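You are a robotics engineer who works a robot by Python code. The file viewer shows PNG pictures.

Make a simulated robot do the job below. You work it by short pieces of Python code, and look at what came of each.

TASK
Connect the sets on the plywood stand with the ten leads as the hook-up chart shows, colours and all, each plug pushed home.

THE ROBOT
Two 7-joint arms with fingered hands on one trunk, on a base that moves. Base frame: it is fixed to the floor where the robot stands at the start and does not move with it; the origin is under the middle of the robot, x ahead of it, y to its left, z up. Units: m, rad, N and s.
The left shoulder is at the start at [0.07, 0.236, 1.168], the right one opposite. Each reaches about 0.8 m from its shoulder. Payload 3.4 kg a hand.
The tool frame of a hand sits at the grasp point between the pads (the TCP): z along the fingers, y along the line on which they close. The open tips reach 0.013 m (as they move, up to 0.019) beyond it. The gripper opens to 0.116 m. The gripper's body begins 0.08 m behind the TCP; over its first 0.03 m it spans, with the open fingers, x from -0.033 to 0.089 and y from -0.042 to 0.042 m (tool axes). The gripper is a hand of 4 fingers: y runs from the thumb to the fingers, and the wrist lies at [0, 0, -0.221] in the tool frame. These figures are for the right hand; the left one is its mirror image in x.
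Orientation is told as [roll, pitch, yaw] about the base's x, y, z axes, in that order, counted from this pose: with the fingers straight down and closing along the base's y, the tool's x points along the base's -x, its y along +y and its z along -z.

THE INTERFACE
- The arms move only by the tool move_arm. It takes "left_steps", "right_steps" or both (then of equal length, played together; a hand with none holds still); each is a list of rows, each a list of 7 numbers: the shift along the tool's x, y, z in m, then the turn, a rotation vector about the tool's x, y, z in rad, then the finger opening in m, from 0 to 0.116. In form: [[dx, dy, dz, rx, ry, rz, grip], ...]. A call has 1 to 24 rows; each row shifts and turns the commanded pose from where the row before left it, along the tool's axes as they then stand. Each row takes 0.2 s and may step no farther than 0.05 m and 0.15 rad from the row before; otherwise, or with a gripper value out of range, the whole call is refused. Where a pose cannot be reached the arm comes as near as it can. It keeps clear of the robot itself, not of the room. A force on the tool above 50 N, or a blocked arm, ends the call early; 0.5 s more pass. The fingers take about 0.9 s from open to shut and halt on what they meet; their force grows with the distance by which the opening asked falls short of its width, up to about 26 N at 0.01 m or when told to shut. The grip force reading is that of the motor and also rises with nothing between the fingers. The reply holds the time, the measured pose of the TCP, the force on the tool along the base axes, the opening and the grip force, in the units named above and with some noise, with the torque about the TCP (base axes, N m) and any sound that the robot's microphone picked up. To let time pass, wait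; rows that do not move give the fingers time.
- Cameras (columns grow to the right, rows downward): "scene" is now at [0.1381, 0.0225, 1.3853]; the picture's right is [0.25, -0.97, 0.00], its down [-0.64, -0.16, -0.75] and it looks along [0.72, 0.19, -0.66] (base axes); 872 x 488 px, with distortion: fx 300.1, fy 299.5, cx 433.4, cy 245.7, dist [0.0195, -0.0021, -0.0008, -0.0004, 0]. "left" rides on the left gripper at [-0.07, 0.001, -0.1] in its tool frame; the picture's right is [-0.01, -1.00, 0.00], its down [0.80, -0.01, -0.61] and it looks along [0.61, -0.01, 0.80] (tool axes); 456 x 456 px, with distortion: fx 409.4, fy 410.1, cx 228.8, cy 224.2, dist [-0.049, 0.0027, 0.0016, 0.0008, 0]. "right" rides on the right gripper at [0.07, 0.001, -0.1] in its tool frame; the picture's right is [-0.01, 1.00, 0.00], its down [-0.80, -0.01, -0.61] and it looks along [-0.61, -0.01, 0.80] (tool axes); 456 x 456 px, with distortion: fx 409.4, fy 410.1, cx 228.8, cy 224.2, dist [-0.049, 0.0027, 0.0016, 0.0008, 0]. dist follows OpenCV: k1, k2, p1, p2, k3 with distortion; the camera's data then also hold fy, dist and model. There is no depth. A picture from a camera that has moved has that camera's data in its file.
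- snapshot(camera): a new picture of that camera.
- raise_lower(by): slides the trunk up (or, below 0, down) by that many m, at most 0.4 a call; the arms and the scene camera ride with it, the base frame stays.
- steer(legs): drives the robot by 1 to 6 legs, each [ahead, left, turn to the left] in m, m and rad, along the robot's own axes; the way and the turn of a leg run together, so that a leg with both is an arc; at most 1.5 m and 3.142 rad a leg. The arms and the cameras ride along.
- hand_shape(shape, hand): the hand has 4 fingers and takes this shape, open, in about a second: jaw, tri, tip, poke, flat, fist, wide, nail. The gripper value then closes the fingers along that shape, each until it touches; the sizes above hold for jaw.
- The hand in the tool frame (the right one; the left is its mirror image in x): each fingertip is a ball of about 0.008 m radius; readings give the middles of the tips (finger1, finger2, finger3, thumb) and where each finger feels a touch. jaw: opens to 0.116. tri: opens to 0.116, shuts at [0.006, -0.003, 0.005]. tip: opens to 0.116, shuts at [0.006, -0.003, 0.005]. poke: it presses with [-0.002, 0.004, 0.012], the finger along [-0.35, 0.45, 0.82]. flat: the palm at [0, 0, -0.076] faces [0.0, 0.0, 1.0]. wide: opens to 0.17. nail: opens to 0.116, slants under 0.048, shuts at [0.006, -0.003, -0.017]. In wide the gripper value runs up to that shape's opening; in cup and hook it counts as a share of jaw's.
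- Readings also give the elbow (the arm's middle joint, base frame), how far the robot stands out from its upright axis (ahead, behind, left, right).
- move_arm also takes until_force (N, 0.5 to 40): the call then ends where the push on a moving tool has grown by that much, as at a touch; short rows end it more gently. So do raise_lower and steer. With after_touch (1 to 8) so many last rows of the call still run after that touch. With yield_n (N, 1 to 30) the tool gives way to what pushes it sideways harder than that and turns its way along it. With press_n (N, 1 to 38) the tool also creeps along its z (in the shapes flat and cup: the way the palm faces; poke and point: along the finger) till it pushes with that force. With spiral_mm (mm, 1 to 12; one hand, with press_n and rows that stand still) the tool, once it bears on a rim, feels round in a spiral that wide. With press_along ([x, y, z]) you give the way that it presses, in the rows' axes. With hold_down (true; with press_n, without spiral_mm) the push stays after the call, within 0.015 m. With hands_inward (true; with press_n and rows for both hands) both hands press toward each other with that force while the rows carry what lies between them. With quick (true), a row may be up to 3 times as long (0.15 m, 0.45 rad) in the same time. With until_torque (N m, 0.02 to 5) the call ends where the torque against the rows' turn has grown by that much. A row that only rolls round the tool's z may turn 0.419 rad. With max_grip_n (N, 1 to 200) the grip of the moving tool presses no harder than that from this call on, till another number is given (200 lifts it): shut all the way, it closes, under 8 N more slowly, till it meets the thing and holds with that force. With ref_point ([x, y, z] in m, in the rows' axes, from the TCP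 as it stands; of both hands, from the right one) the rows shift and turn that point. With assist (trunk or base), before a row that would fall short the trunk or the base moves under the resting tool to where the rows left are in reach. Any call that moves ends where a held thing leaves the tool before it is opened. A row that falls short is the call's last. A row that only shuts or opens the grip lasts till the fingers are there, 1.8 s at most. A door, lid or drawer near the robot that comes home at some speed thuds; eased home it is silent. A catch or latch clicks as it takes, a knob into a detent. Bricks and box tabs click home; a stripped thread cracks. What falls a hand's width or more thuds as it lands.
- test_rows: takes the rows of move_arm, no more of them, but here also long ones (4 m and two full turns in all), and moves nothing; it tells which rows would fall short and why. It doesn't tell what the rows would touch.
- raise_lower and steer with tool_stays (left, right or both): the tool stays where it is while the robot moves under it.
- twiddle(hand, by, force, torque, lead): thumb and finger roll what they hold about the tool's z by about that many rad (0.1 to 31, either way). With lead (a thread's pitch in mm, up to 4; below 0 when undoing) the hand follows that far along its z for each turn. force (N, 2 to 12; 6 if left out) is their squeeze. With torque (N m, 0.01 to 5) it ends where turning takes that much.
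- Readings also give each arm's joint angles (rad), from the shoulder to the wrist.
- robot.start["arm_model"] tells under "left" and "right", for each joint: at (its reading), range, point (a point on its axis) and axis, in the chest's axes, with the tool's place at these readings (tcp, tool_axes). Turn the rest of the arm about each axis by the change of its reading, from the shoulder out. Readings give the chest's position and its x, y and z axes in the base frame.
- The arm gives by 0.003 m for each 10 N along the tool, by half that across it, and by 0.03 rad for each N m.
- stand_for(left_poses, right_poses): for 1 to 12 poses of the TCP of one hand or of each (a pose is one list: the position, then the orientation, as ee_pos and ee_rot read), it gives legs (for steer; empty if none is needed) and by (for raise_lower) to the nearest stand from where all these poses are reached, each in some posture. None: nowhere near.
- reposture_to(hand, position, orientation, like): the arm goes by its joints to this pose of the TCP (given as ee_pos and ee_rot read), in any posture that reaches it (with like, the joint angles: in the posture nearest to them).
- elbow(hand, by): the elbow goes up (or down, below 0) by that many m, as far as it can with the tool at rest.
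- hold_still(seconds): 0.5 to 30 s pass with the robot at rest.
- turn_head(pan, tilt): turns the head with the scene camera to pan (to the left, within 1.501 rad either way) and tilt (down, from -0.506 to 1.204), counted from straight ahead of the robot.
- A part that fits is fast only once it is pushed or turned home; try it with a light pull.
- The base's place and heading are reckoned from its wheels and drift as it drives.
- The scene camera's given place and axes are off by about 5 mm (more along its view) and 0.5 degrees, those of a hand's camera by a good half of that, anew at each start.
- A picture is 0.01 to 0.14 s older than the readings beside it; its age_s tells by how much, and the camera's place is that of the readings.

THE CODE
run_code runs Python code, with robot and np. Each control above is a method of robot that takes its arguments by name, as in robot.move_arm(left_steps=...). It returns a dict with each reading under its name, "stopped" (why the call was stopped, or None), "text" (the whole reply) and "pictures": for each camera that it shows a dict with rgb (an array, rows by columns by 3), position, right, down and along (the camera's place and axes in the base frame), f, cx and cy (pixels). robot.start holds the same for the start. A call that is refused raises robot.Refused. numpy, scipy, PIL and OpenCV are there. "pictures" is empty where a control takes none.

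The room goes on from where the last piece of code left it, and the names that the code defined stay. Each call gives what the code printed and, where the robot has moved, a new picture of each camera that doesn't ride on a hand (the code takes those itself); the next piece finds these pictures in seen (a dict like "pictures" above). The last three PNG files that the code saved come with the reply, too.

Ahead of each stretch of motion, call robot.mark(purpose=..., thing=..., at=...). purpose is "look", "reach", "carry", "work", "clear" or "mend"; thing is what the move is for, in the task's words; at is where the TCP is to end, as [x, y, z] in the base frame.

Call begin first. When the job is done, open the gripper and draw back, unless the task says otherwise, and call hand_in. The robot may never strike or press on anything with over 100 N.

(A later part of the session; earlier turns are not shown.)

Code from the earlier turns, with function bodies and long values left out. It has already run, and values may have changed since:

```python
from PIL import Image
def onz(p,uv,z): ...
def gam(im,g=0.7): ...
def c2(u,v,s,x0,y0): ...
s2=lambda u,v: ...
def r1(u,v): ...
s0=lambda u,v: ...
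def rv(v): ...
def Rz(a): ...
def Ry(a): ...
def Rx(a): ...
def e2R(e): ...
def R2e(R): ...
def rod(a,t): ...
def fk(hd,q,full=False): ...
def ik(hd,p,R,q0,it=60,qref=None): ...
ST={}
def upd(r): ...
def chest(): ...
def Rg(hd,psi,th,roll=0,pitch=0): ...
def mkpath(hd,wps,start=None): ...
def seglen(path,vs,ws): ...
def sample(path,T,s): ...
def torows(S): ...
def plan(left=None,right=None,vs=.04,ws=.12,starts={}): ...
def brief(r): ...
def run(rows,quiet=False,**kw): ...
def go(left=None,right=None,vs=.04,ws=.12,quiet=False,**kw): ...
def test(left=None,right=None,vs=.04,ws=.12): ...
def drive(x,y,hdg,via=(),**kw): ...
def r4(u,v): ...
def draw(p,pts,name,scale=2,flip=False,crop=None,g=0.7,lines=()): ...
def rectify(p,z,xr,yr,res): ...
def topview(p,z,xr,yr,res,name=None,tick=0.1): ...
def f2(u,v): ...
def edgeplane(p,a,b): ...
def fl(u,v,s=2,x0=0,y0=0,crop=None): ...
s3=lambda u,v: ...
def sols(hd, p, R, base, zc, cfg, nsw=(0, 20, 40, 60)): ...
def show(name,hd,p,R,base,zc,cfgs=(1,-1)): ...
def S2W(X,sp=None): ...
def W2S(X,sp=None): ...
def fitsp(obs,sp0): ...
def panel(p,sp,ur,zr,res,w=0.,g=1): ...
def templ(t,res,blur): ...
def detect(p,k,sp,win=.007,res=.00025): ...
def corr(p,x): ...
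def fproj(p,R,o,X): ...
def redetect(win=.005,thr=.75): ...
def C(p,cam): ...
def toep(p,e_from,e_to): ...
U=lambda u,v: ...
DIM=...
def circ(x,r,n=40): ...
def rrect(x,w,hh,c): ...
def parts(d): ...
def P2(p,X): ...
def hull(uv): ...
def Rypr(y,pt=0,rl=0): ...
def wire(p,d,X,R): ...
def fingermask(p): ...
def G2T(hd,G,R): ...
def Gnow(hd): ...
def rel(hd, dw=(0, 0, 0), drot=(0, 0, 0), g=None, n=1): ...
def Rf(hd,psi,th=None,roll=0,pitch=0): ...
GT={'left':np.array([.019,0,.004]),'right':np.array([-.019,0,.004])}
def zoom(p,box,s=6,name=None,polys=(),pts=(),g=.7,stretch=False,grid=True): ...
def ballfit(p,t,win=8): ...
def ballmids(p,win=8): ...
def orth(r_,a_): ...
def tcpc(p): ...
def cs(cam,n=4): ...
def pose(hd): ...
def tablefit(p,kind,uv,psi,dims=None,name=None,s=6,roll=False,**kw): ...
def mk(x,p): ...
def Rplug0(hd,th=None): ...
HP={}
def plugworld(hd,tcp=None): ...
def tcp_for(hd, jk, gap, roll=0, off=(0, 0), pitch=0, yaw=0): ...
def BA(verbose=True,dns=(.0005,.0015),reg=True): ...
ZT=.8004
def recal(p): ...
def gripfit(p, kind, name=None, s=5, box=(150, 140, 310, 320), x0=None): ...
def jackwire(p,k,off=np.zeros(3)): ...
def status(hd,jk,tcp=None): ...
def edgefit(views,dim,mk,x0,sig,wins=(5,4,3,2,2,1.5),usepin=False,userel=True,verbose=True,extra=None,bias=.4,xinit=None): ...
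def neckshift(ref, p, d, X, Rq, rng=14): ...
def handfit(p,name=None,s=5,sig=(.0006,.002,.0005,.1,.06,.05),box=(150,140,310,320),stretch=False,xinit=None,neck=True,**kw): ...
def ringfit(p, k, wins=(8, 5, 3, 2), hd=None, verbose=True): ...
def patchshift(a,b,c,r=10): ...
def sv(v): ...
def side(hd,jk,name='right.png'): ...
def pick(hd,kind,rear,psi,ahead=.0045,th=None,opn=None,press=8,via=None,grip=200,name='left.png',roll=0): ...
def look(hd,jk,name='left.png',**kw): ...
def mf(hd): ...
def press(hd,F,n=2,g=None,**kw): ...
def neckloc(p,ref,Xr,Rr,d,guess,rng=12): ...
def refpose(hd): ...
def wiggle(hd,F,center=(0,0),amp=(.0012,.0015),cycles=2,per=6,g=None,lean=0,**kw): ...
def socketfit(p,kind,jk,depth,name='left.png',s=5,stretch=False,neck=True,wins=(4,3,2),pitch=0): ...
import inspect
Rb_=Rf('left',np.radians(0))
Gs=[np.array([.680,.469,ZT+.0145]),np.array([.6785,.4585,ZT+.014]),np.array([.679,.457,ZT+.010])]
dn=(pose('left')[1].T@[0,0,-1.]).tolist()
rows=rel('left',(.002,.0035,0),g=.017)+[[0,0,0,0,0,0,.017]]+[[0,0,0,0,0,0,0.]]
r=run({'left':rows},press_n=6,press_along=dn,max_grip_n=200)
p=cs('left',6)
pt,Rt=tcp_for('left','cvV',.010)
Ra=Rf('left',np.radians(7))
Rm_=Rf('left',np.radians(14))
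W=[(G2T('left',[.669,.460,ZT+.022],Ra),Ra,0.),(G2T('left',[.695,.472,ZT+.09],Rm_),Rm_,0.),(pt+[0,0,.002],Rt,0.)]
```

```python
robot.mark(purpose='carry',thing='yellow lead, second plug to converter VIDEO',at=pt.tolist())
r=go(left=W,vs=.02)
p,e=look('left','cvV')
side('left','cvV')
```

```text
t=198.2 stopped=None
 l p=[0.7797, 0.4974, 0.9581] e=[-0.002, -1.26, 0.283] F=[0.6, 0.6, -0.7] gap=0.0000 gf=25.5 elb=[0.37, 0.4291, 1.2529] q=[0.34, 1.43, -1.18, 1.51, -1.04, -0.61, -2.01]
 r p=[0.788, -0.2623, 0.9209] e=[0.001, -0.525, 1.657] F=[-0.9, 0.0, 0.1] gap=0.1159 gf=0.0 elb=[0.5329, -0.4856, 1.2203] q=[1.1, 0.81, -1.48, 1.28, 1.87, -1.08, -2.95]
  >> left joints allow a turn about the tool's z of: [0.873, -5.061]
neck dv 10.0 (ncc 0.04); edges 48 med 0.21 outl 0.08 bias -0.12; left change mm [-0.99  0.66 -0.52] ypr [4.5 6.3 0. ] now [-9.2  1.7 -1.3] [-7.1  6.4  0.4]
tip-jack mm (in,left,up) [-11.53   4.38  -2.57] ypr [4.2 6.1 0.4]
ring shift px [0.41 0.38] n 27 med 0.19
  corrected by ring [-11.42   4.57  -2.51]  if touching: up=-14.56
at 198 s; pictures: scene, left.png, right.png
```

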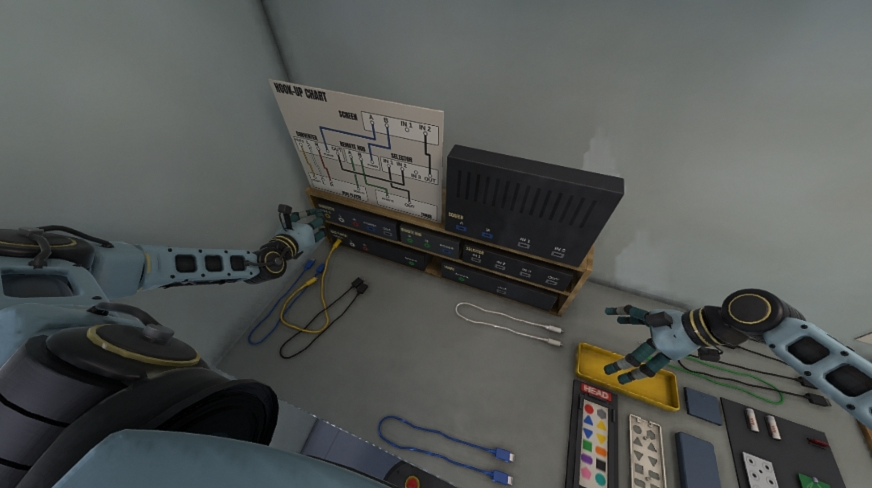

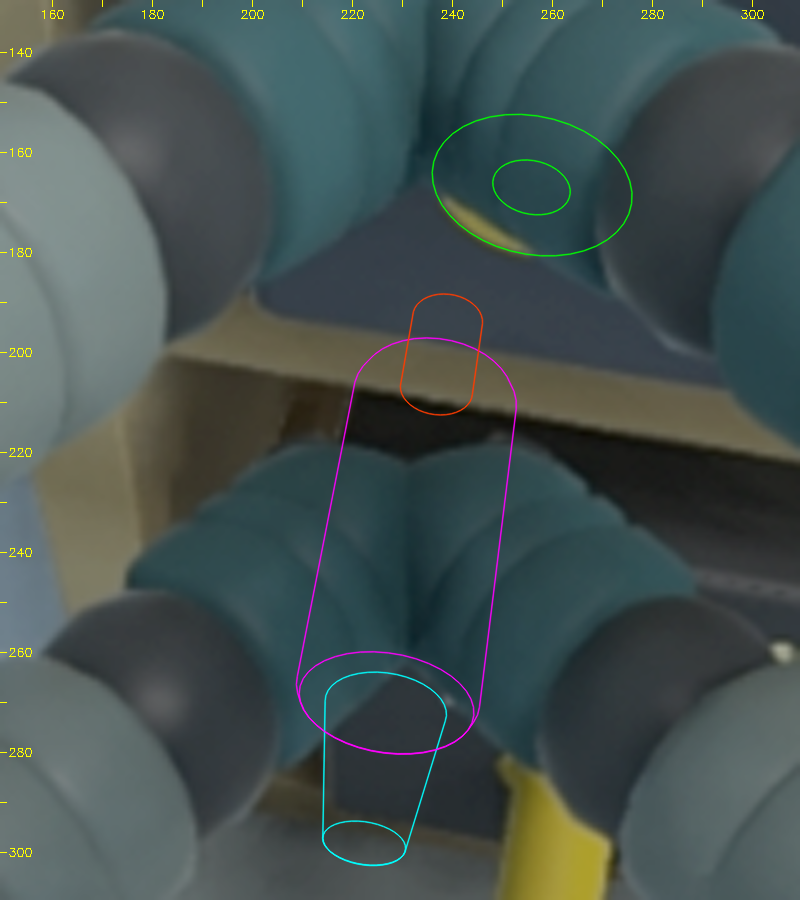

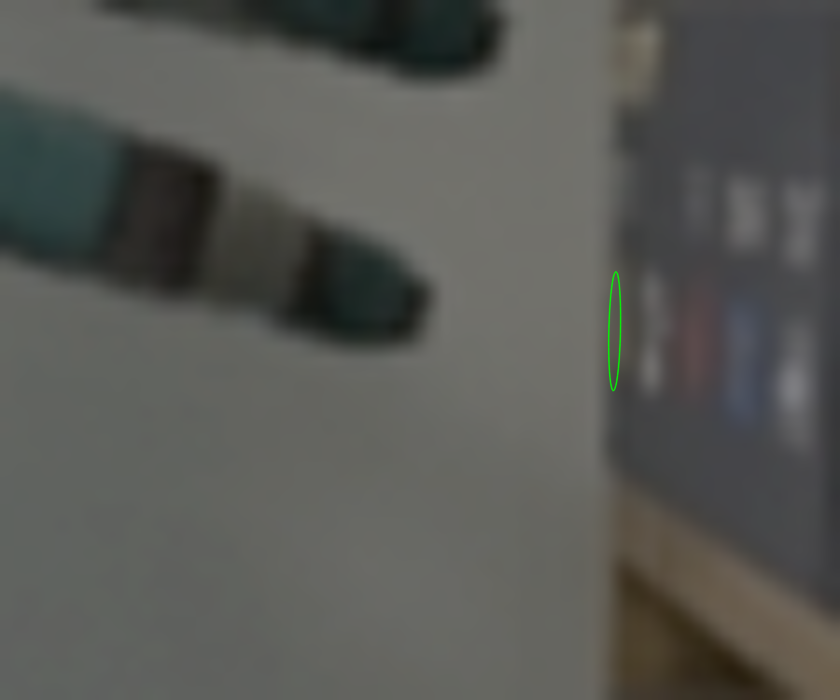

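```python
ps=cs('scene',8);topview(ps,ZT+.004,(.42,.84),(.26,.58),.0005,'top.png',tick=.05)
pl=cs('left',6);zoom(pl,(0,0,456,456),2,'left.png');HP_old=HP.pop('left')
```

```text
at 198 s; pictures: top.png, left.png
```

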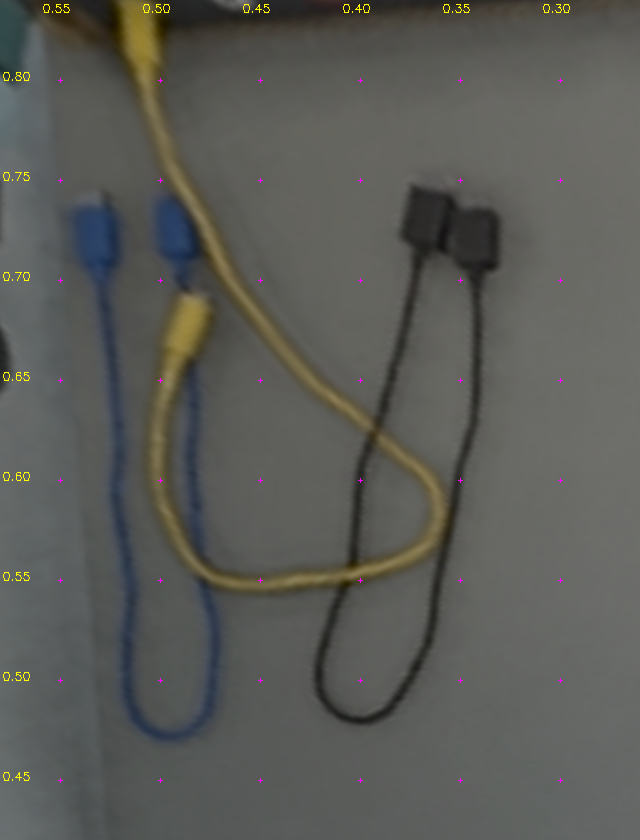

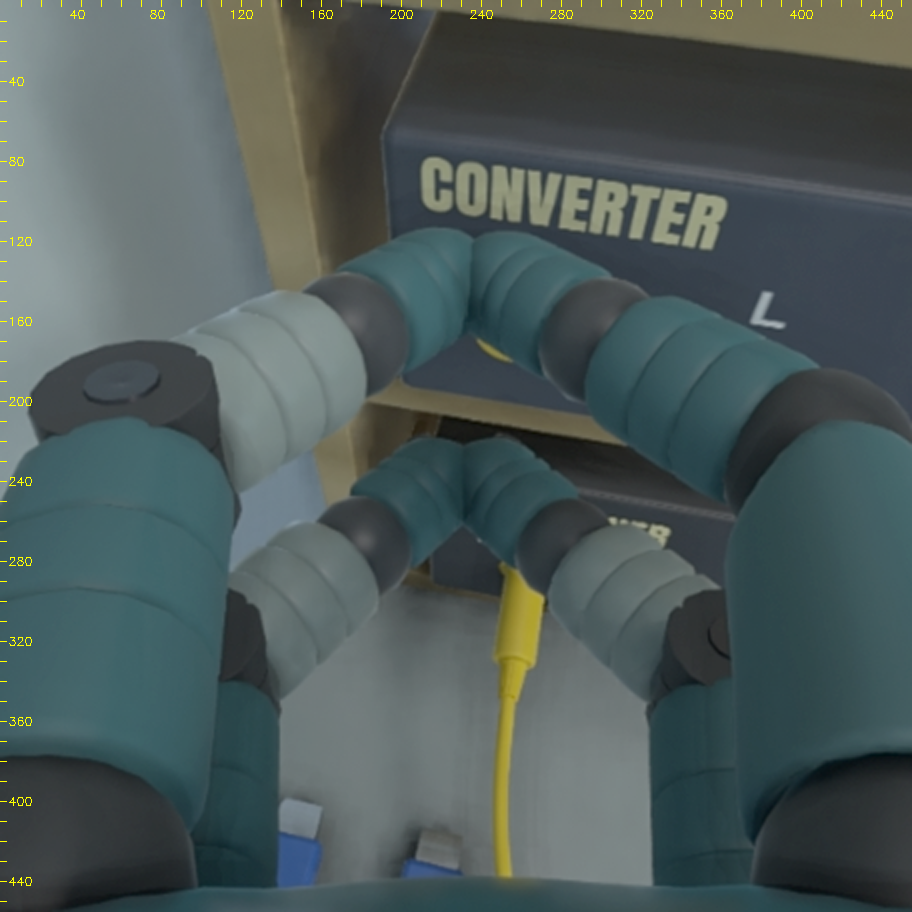

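```python
Ra=Rf('left',np.radians(7))
Gt=np.array([.648,.484,ZT+.045])
robot.mark(purpose='mend',thing='yellow lead, second plug (slid out of the fingers)',at=G2T('left',Gt,Ra).tolist())
r=go(left=[(G2T('left',[.70,.488,ZT+.11],Ra),Ra,.02),(G2T('left',Gt,Ra),Ra,.024)],vs=.035)
p=cs('left',6);print(Gnow('left'));zoom(p,(100,100,360,360),3.5,'left.png')
side_=cs('right',8);c=P2(side_,np.array([.67,.487,ZT+.006]))[0]
im=zoom(side_,(c[0]-35,c[1]-20,c[0]+45,c[1]+25),11,None,grid=False);Image.fromarray(np.ascontiguousarray(im[::-1,::-1])).save('right.png')
```

```text
t=199.9 stopped=None
 l p=[0.6512, 0.4855, 0.8663] e=[-0.001, -1.259, 0.132] F=[-0.2, -0.7, -0.2] gap=0.0245 gf=0.1 elb=[0.3548, 0.4208, 1.2262] q=[0.08, 1.35, -1.35, 1.34, -1.48, -0.96, -1.59]
 r p=[0.7881, -0.2624, 0.9209] e=[0.001, -0.525, 1.657] F=[0.6, 0.8, -0.4] gap=0.1159 gf=0.0 elb=[0.534, -0.4855, 1.2203] q=[1.1, 0.8, -1.48, 1.27, 1.87, -1.08, -2.95]
  >> left joints allow a turn about the tool's z of: [1.396, -4.538]
[0.6501 0.4848 0.8474]
at 200 s; pictures: scene, left.png, right.png
```

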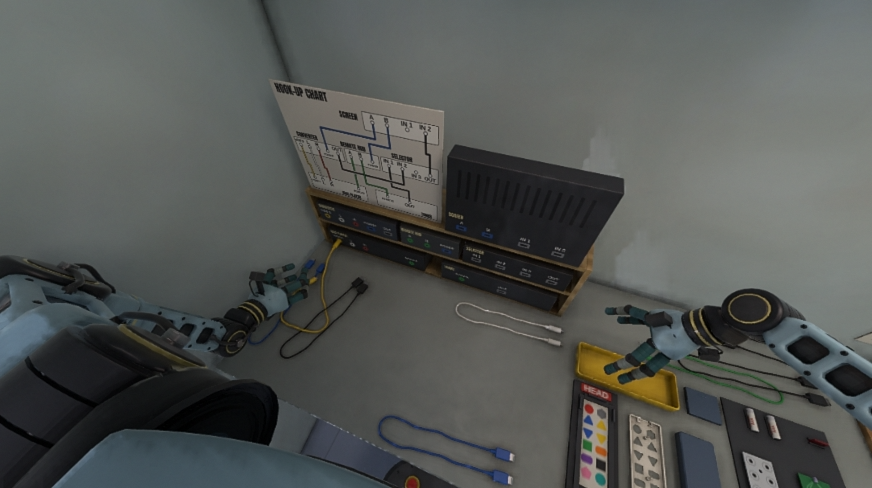

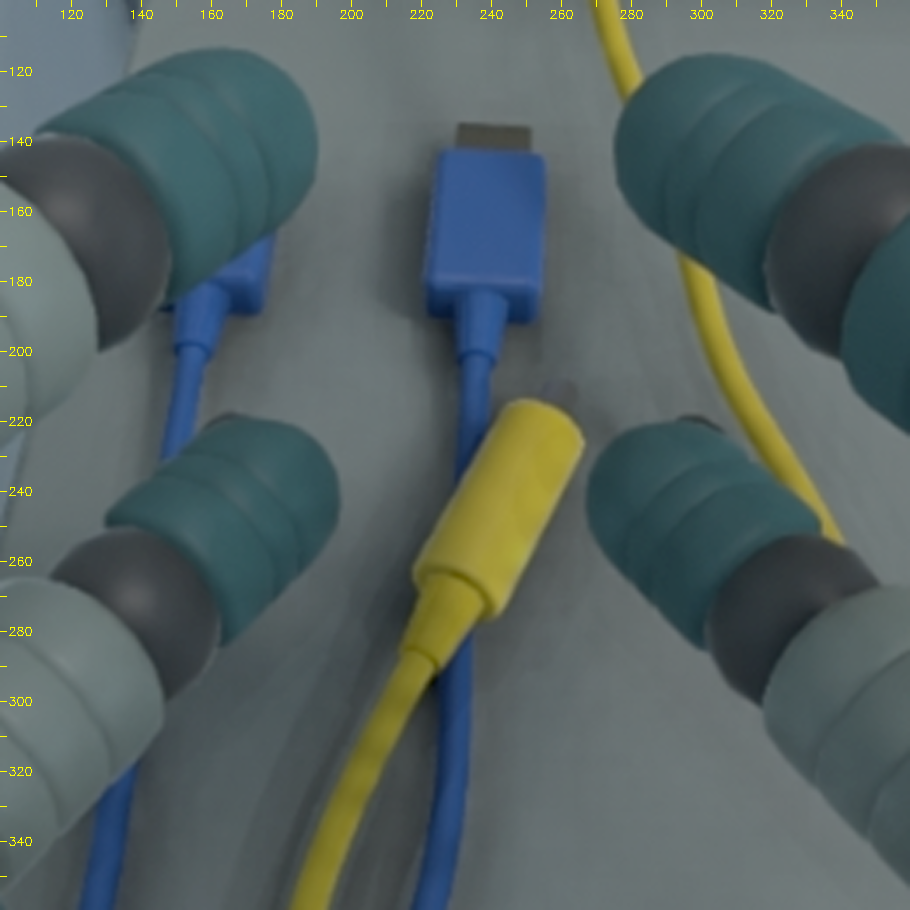

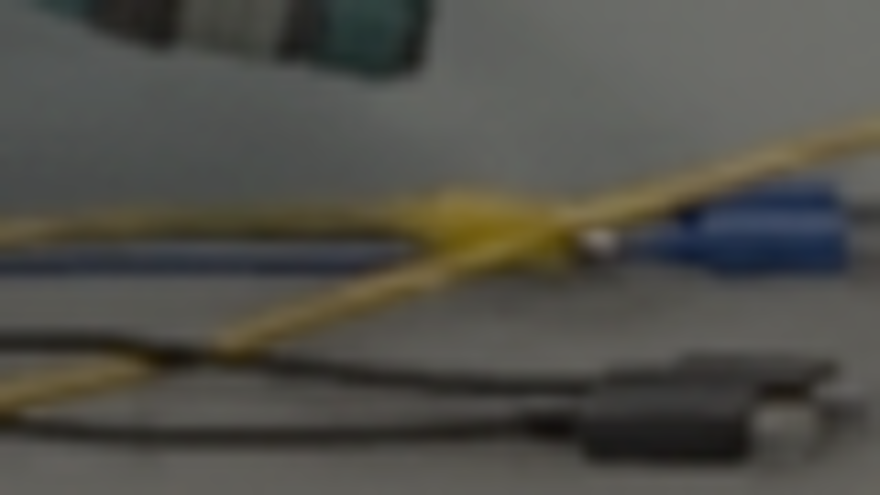

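```python
def propfit(p,kind,uv,psi,name='left.png',s=6,pitch=.1):
    # front lower edge on the table, rear free
    d=DIM[kind];hh=d.get('R',d.get('H'))
    mk=lambda x,p:(d,np.array([x[0],x[1],ZT+hh+(d['L']-.001)*np.sin(x[3])]),Rypr(x[2],x[3]))
    X0=onz(p,uv,ZT+hh+d['L']*np.sin(pitch))
    x,M=edgefit([p],None,mk,[X0[0],X0[1],psi,pitch],[.004,.004,.3,.2]);_,X,R=mk(x,p);c=P2(p,X+R[:,0]*.012)[0]
    print(kind,'rear',X,'psi %.1f pitch %.1f'%tuple(np.degrees(x[2:])))
    zoom(p,(c[0]-75,c[1]-70,c[0]+75,c[1]+70),s,name,wire(p,d,X,R),[(m[6],(255,0,0)) for m in M[::3]])
    return X,R
X,R=propfit(p,'rca',(230,269),np.radians(-16))
for uv in [(236,205),(234,230),(230,290),(229,320),(222,358),(150,220),(135,325)]: print(uv,onz(p,uv,ZT+.0023))
for uv in [(217,292),(205,318),(190,355)]: print(uv,onz(p,uv,ZT+.008))
print(onz(p,(238,188),ZT+.003),onz(p,(241,143),ZT+.01))
# wall line from scene and hand cameras
for q in [0,-5,-10,-15]:
    Rq=Rf('left',np.radians(q));T=G2T('left',X+[.004,0,0],Rq);qq=ik('left',T,Rq,np.array(ST['left_joint angles']));print(q,T-Rq[:,2]*.221,qq)
```

```text
edges 120 med 0.15 outl 0.02 bias 0.26; rca rear [0.6616 0.4869 0.8085] psi -16.7 pitch 4.1
(236, 205) [0.7006 0.4889 0.8027]
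(234, 230) [0.6857 0.488  0.8027]
(230, 290) [0.6546 0.4857 0.8027]
(229, 320) [0.6411 0.4843 0.8027]
(222, 358) [0.6251 0.485  0.8027]
(150, 220) [0.6859 0.529  0.8027]
(135, 325) [0.6335 0.5225 0.8027]
(217, 292) [0.6503 0.4907 0.8084]
(205, 318) [0.6384 0.4937 0.8084]
(190, 355) [0.6229 0.4969 0.8084]
[0.711  0.4892 0.8034] [0.7361 0.4908 0.8104]
0 [0.4575 0.4869 0.8961] (array([-0.5099,  2.5656,  1.7979,  0.3954, -1.8945,  0.8865, -1.5398]), np.float64(0.37992339099803696))
-5 [0.4583 0.505  0.8961] (array([-0.3363,  2.5656,  0.2455,  0.3321, -2.8623, -0.7887,  0.8294]), np.float64(0.40870976801023357))
-10 [0.4606 0.523  0.8961] (array([-0.4464,  2.5656,  0.1479,  0.0349, -2.8623, -1.3322,  1.1218]), np.float64(0.4457236793318125))
-15 [0.4646 0.5408 0.8961] (array([-0.1629,  2.5577,  0.0253,  0.4896, -2.8623, -1.1526,  1.0327]), np.float64(0.4487648628996139))
at 200 s; pictures: left.png
```

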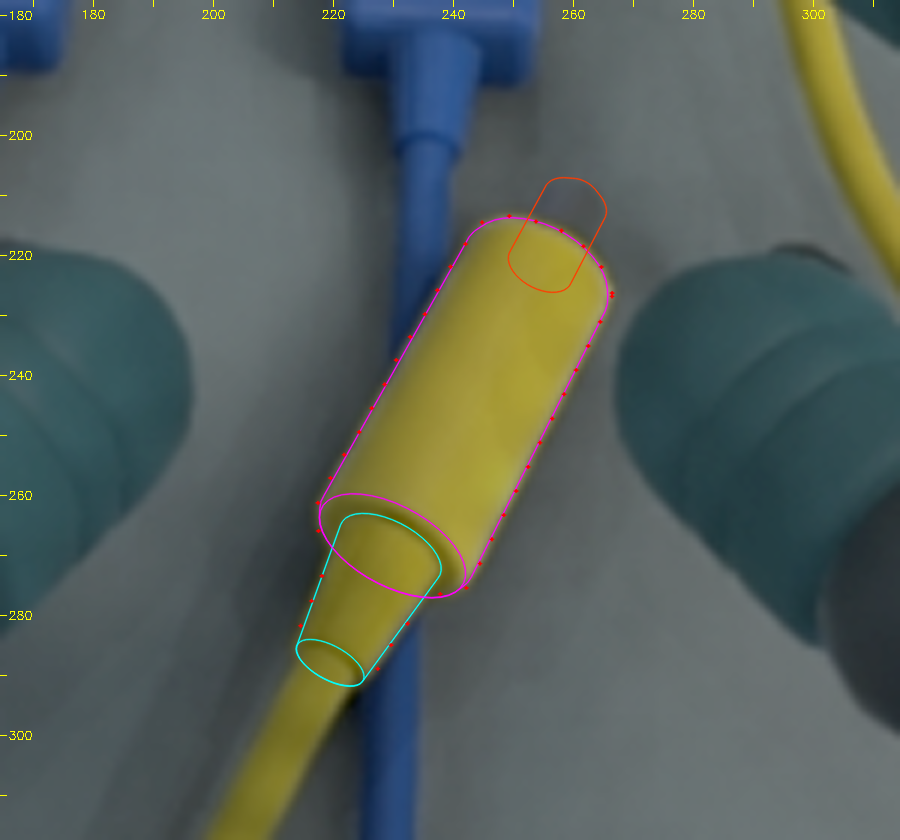

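```python
Ra=Rf('left',np.radians(6.5));G=X+R[:,0]*.0072;G[2]=ZT+.008
robot.mark(purpose='reach',thing='yellow lead, second plug',at=G2T('left',G,Ra).tolist())
r=go(left=[(G2T('left',G+[-.002,0,.014],Ra),Ra,.024),(G2T('left',G+[0,0,.001],Ra),Ra,.022)],vs=.008,ws=.06,until_force=5,quiet=True)
p=cs('left',3);print(Gnow('left'),G,r['left_wrist_force']);X,R=propfit(p,'rca',P2(p,X)[0],np.radians(-16))
```

```text
[0.6666 0.4829 0.8083] [0.6685 0.4849 0.8084] [0.0, 0.0, -0.3]
edges 154 med 0.14 outl 0.00 bias 0.36; rca rear [0.6625 0.4865 0.8079] psi -17.0 pitch 3.0
at 202 s; pictures: scene, left.png
```

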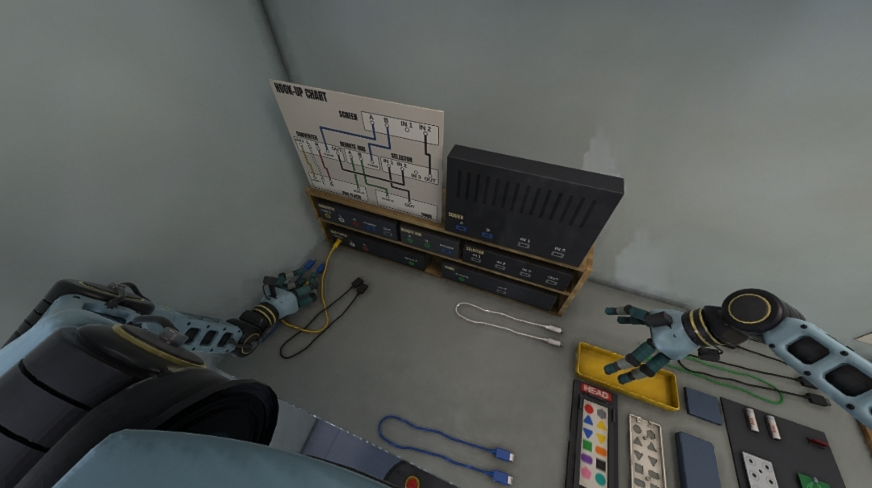

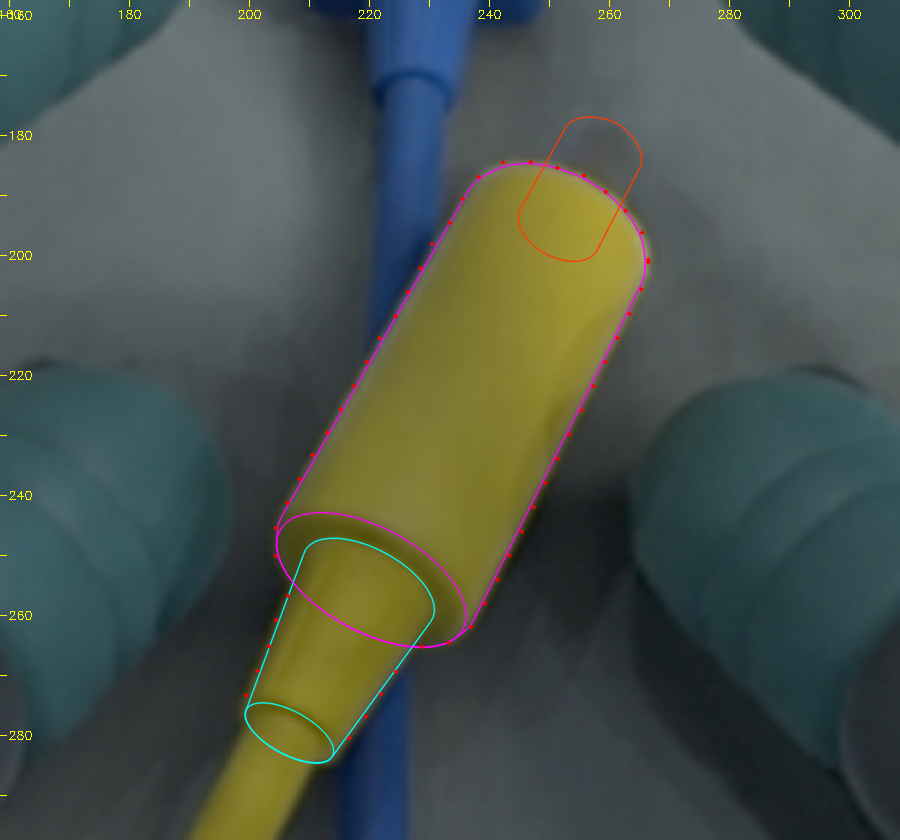

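```python
dn=(pose('left')[1].T@[0,0,-1.]).tolist()
rows=rel('left',(.003,.0012,0),g=.022)+[[0,0,0,0,0,0,0.]]
r=run({'left':rows},press_n=3,press_along=dn,max_grip_n=10)
p=cs('left',4);print(Gnow('left'),r['left_fingertips'])
def gripfit2(p,kind,name='left.png',s=5,box=(150,140,310,320),x0=None,dz=0.,pitch=0.):
    # plug in the closed fingers: pinch point at a given height under the tips' middle
    hd=p['cam'];d=DIM[kind];o,R=p['tcp'];Q=Rplug0(hd)
    def loc(x):
        Rq=Rypr(x[3],x[4]);return np.array([0,x[1],x[2]])-Rq[:,0]*x[0],Rq
    def mk(x,p):
        t,Rq=loc(x);return d,o+R@(GT[hd]+Q@t),R@Q@Rq
    x,M=edgefit([p],None,mk,x0 or [.006,.0005,dz,0,pitch],[.004,.002,.0006,.2,.06],wins=(7,5,4,3,2,1.5));t,Rq=loc(x)
    HP[hd]=dict(kind=kind,t=GT[hd]+Q@t,R=Q@Rq,x=np.r_[t,x[3],x[4],0],ref=p);HP[hd]['x0']=HP[hd]['x'].copy()
    print(hd,kind,'ahead,left,dz mm',np.round(x[:3]*1e3,2),'yaw,pitch',np.round(np.degrees(x[3:]),1))
    return zoom(p,box,s,name,wire(p,*mk(x,p)),[(m[6],(255,0,0)) for m in M[::3]])
gripfit2(p,'rca',x0=[.0075,.0005,0,np.radians(-14),.06]);
```

```text
t=204.4 stopped=None
 l p=[0.6698, 0.4857, 0.8256] e=[-0.007, -1.255, 0.118] F=[-0.7, 0.3, 1.3] gap=0.0042 gf=9.8 elb=[0.3648, 0.4052, 1.1817] q=[0.14, 1.16, -1.36, 1.07, -1.61, -0.92, -1.48]
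 r p=[0.7881, -0.2624, 0.9209] e=[0.001, -0.525, 1.657] F=[-1.0, 0.0, -0.1] gap=0.1159 gf=0.0 elb=[0.5343, -0.4806, 1.2178] q=[1.1, 0.8, -1.48, 1.27, 1.87, -1.08, -2.95]
  >> left_touch: [-, [0.018, 0.0061, 0.0028], [0.0166, -0.006, 0.0034], -] | left joints allow a turn about the tool's z of: [1.396, -4.363]
[0.6693 0.4841 0.809 ] [[-0.0191, 0.0044, 0.0043], [0.0191, 0.0112, 0.0039], [0.0189, -0.0101, 0.0032], [-0.0187, -0.0074, 0.0028]]
edges 100 med 0.23 outl 0.05 bias 0.47; left rca ahead,left,dz mm [6.5  0.31 0.26] yaw,pitch [-9.5 -3.3]
at 204 s; pictures: scene, left.png
```

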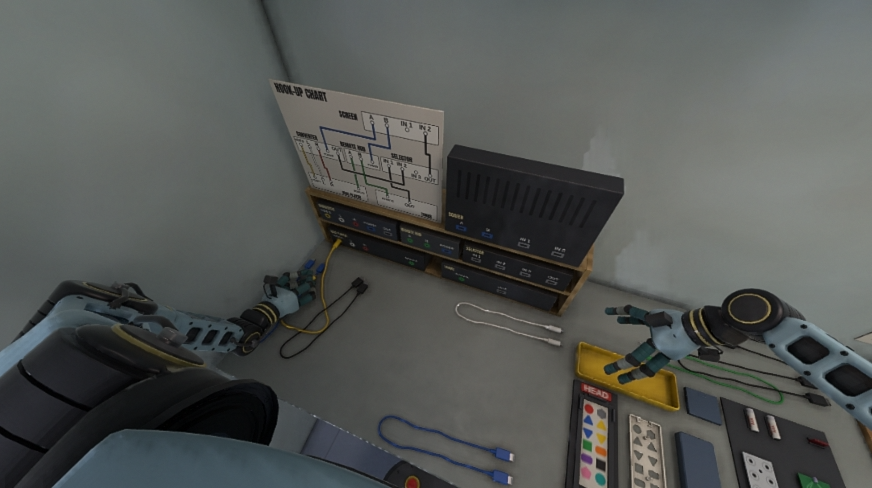

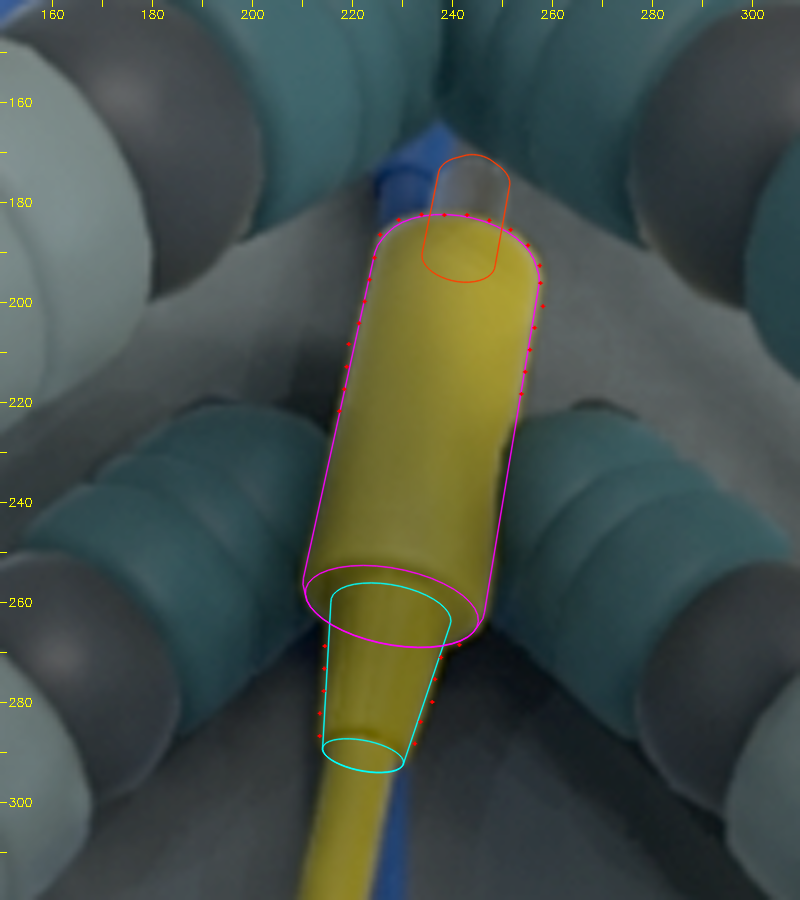

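```python
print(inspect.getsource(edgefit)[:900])
def freefit(p,kind,x0,name='left.png',s=5,box=(150,140,310,320),sb=.05,sig=(.004,.002,.004,.2,.15),**kw):
    hd=p['cam'];d=DIM[kind];o,R=p['tcp'];Q=Rplug0(hd)
    def loc(x):
        Rq=Rypr(x[3],x[4]);return np.array([0,x[1],x[2]])-Rq[:,0]*x[0],Rq
    def mk(x,p):
        t,Rq=loc(x);return d,o+R@(GT[hd]+Q@t),R@Q@Rq
    x,M=edgefit([p],None,mk,x0,list(sig),wins=(5,4,3,2,1.5),bias=sb,**kw);t,Rq=loc(x)
    print(hd,kind,'ahead,left,dz mm',np.round(x[:3]*1e3,2),'yaw,pitch',np.round(np.degrees(x[3:]),1))
    zoom(p,box,s,name,wire(p,*mk(x,p)),[(m[6],(255,0,0)) for m in M[::3]]);return x
x=freefit(p,'rca',[.0065,.0003,.002,np.radians(-9.5),0],usepin=True)
x=freefit(HP_old['ref'],'rca',[.008,.0003,-.002,np.radians(-11.6),0],name='old.png')
```

```text
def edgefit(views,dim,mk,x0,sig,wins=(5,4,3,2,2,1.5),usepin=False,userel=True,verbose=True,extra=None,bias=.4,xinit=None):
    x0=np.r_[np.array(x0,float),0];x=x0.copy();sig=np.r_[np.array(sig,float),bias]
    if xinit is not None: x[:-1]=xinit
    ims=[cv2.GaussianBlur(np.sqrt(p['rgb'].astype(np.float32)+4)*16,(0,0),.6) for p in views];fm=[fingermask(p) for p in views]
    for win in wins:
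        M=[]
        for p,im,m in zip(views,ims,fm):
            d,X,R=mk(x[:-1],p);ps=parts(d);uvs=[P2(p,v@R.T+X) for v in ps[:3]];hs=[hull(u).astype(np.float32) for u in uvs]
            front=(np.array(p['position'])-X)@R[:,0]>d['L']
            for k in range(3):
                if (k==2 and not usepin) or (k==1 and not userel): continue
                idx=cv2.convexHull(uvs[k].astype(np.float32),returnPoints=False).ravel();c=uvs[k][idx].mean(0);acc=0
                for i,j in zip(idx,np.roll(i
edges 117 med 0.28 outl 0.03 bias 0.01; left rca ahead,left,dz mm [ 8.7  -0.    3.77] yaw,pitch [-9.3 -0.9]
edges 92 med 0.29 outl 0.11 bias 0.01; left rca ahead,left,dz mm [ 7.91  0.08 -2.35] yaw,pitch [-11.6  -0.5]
at 204 s; pictures: left.png, old.png
```

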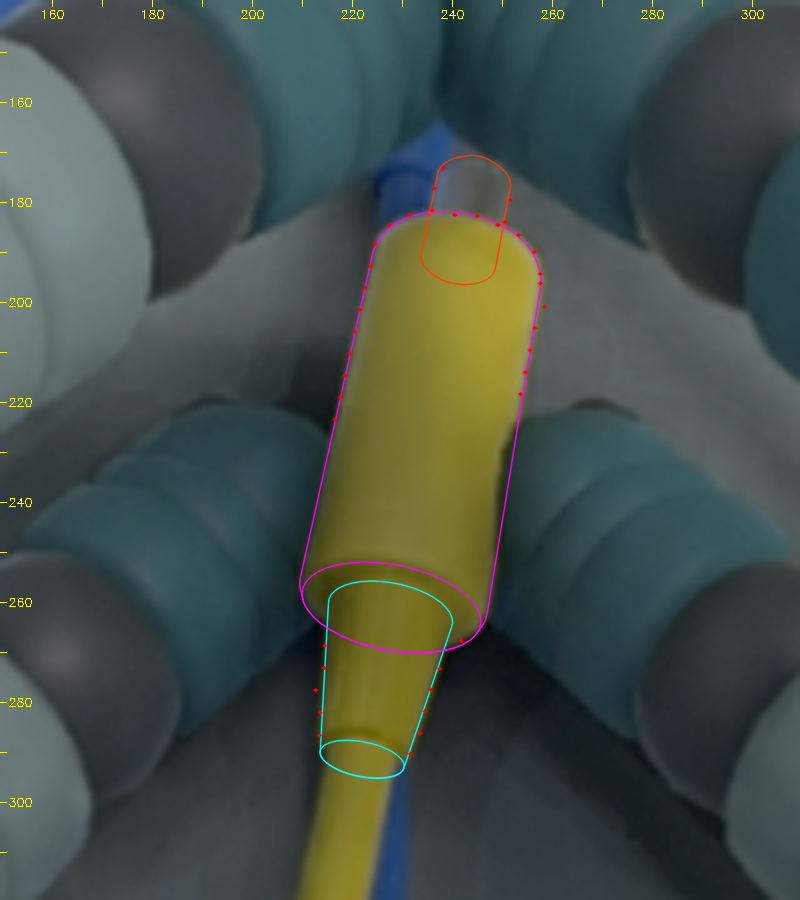

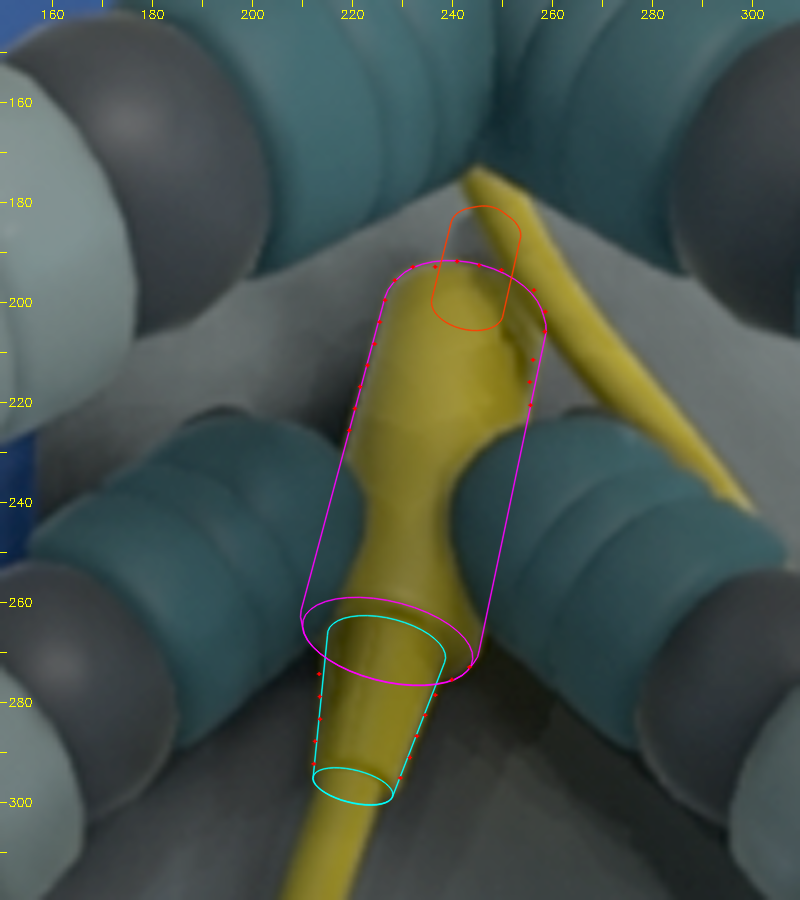

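```python
rows=[[0,0,0,0,0,0,.016]]+rel('left',(-.0012,0,.0033),g=.016)+[[0,0,0,0,0,0,.016]]
r=run({'left':rows},quiet=True);print(Gnow('left'))
p=cs('left',3);x=freefit(p,'rca',[.007,.0003,.001,np.radians(-16),0.05],usepin=True,name='open.png')
```

```text
[0.6697 0.4829 0.8099]
edges 160 med 0.17 outl 0.01 bias 0.00; left rca ahead,left,dz mm [ 7.88 -0.23  0.92] yaw,pitch [-21.    8.8]
at 206 s; pictures: scene, open.png
```

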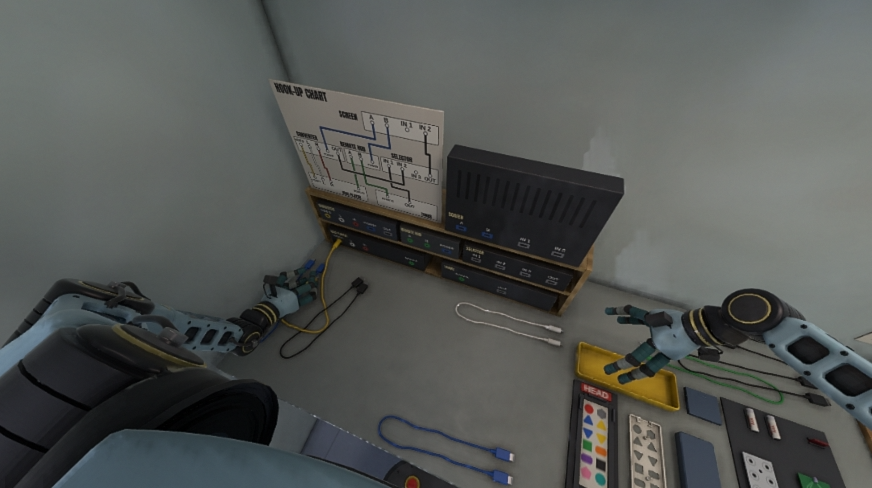

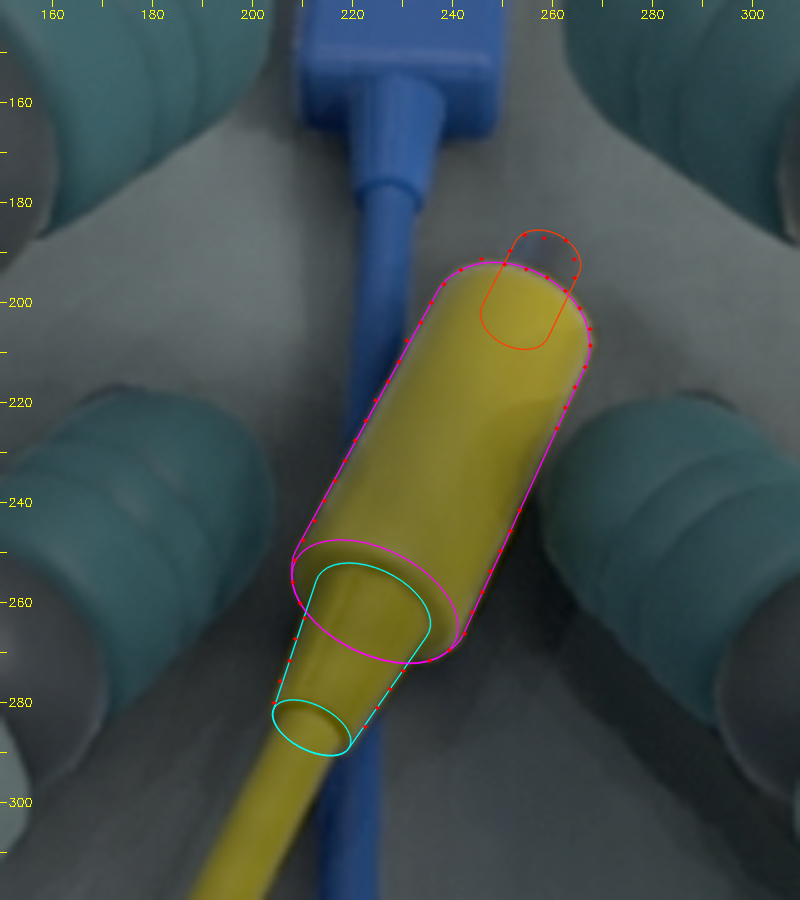

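```python
rows=rel('left',(-.001,.0003,.0017),g=.016)+[[0,0,0,0,0,0,0.]]
r=run({'left':rows},max_grip_n=10);print(Gnow('left'))
p=cs('left',3);x=freefit(p,'rca',[.007,.0003,.0,np.radians(-10),0.0],usepin=True,name='left.png')
```

```text
t=207.6 stopped=None
 l p=[0.6687, 0.4853, 0.8309] e=[-0.009, -1.254, 0.118] F=[-0.1, 0.1, 0.1] gap=0.0021 gf=9.9 elb=[0.3616, 0.4062, 1.1873] q=[0.13, 1.19, -1.35, 1.1, -1.6, -0.92, -1.5]
 r p=[0.7881, -0.2623, 0.9209] e=[0.001, -0.525, 1.657] F=[0.3, 0.5, 0.2] gap=0.1159 gf=0.1 elb=[0.5332, -0.4844, 1.2211] q=[1.1, 0.8, -1.48, 1.27, 1.87, -1.08, -2.95]
  >> left_touch: [-, [0.0196, 0.006, 0.0041], [0.0184, -0.0054, 0.0053], -] | left joints allow a turn about the tool's z of: [1.396, -4.363]
[0.6672 0.4837 0.8114]
edges 106 med 0.26 outl 0.03 bias 0.00; left rca ahead,left,dz mm [ 7.44  0.05 -1.19] yaw,pitch [-10.2   2.9]
at 208 s; pictures: scene, left.png
```

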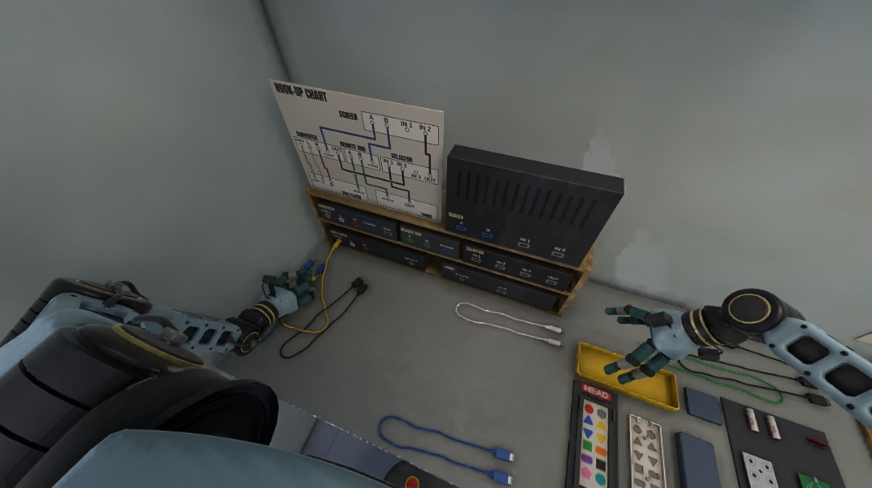

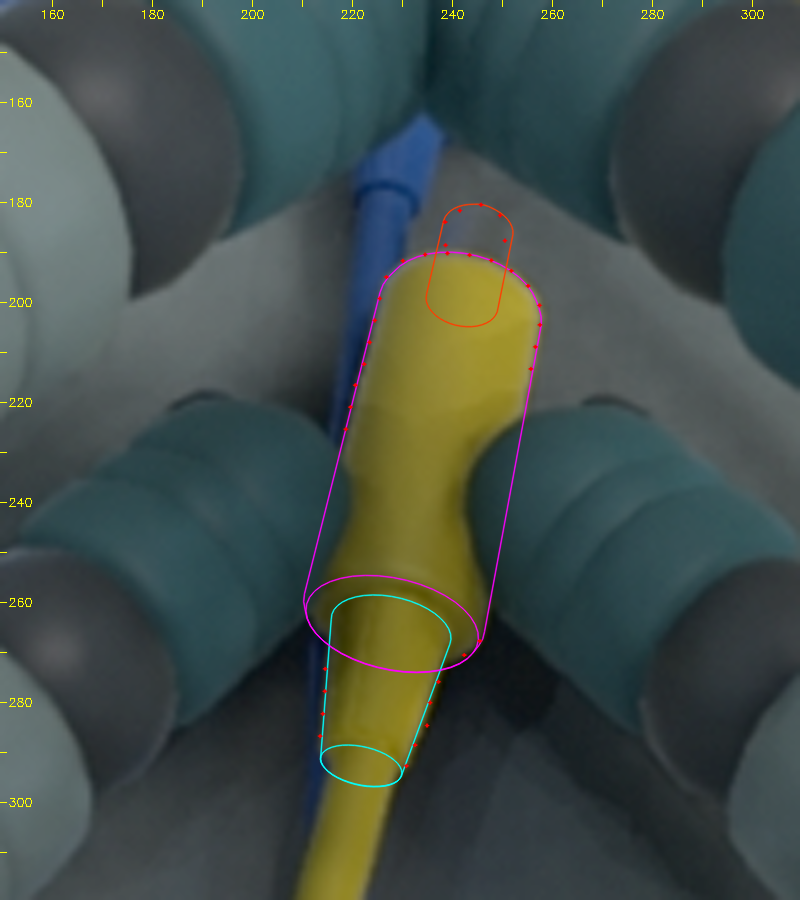

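```python
def sethp(p,kind,x):
    hd=p['cam'];Q=Rplug0(hd);Rq=Rypr(x[3],x[4],x[5] if len(x)>5 else 0);t=np.array([0,x[1],x[2]])-Rq[:,0]*x[0]
    HP[hd]=dict(kind=kind,t=GT[hd]+Q@t,R=Q@Rq,x=np.r_[t,x[3],x[4],x[5] if len(x)>5 else 0],ref=p,f=np.array(x));HP[hd]['x0']=HP[hd]['x'].copy()
sethp(p,'rca',x)
pt,Rt=tcp_for('left','cvV',.010)
robot.mark(purpose='carry',thing='yellow lead, second plug to converter VIDEO',at=pt.tolist())
Ra=Rf('left',np.radians(9))
r=go(left=[(G2T('left',[.670,.484,ZT+.04],Ra),Ra,0.)],vs=.012,quiet=True)
p=cs('left',2);x=freefit(p,'rca',list(x),usepin=True,name='left.png');print(r['t'],r['left_fingertips'],r.get('left_touch'))
```

```text
edges 106 med 0.24 outl 0.02 bias 0.01; left rca ahead,left,dz mm [ 5.69  0.   -3.05] yaw,pitch [-8.7  3.8]
209.1 [[-0.0193, 0.0045, 0.0037], [0.0191, 0.0115, 0.004], [0.0185, -0.0103, 0.0043], [-0.0189, -0.0062, 0.0027]] [None, [0.0202, 0.0054, 0.0039], [0.0194, -0.0056, 0.0052], None]
at 209 s; pictures: scene, left.png
```

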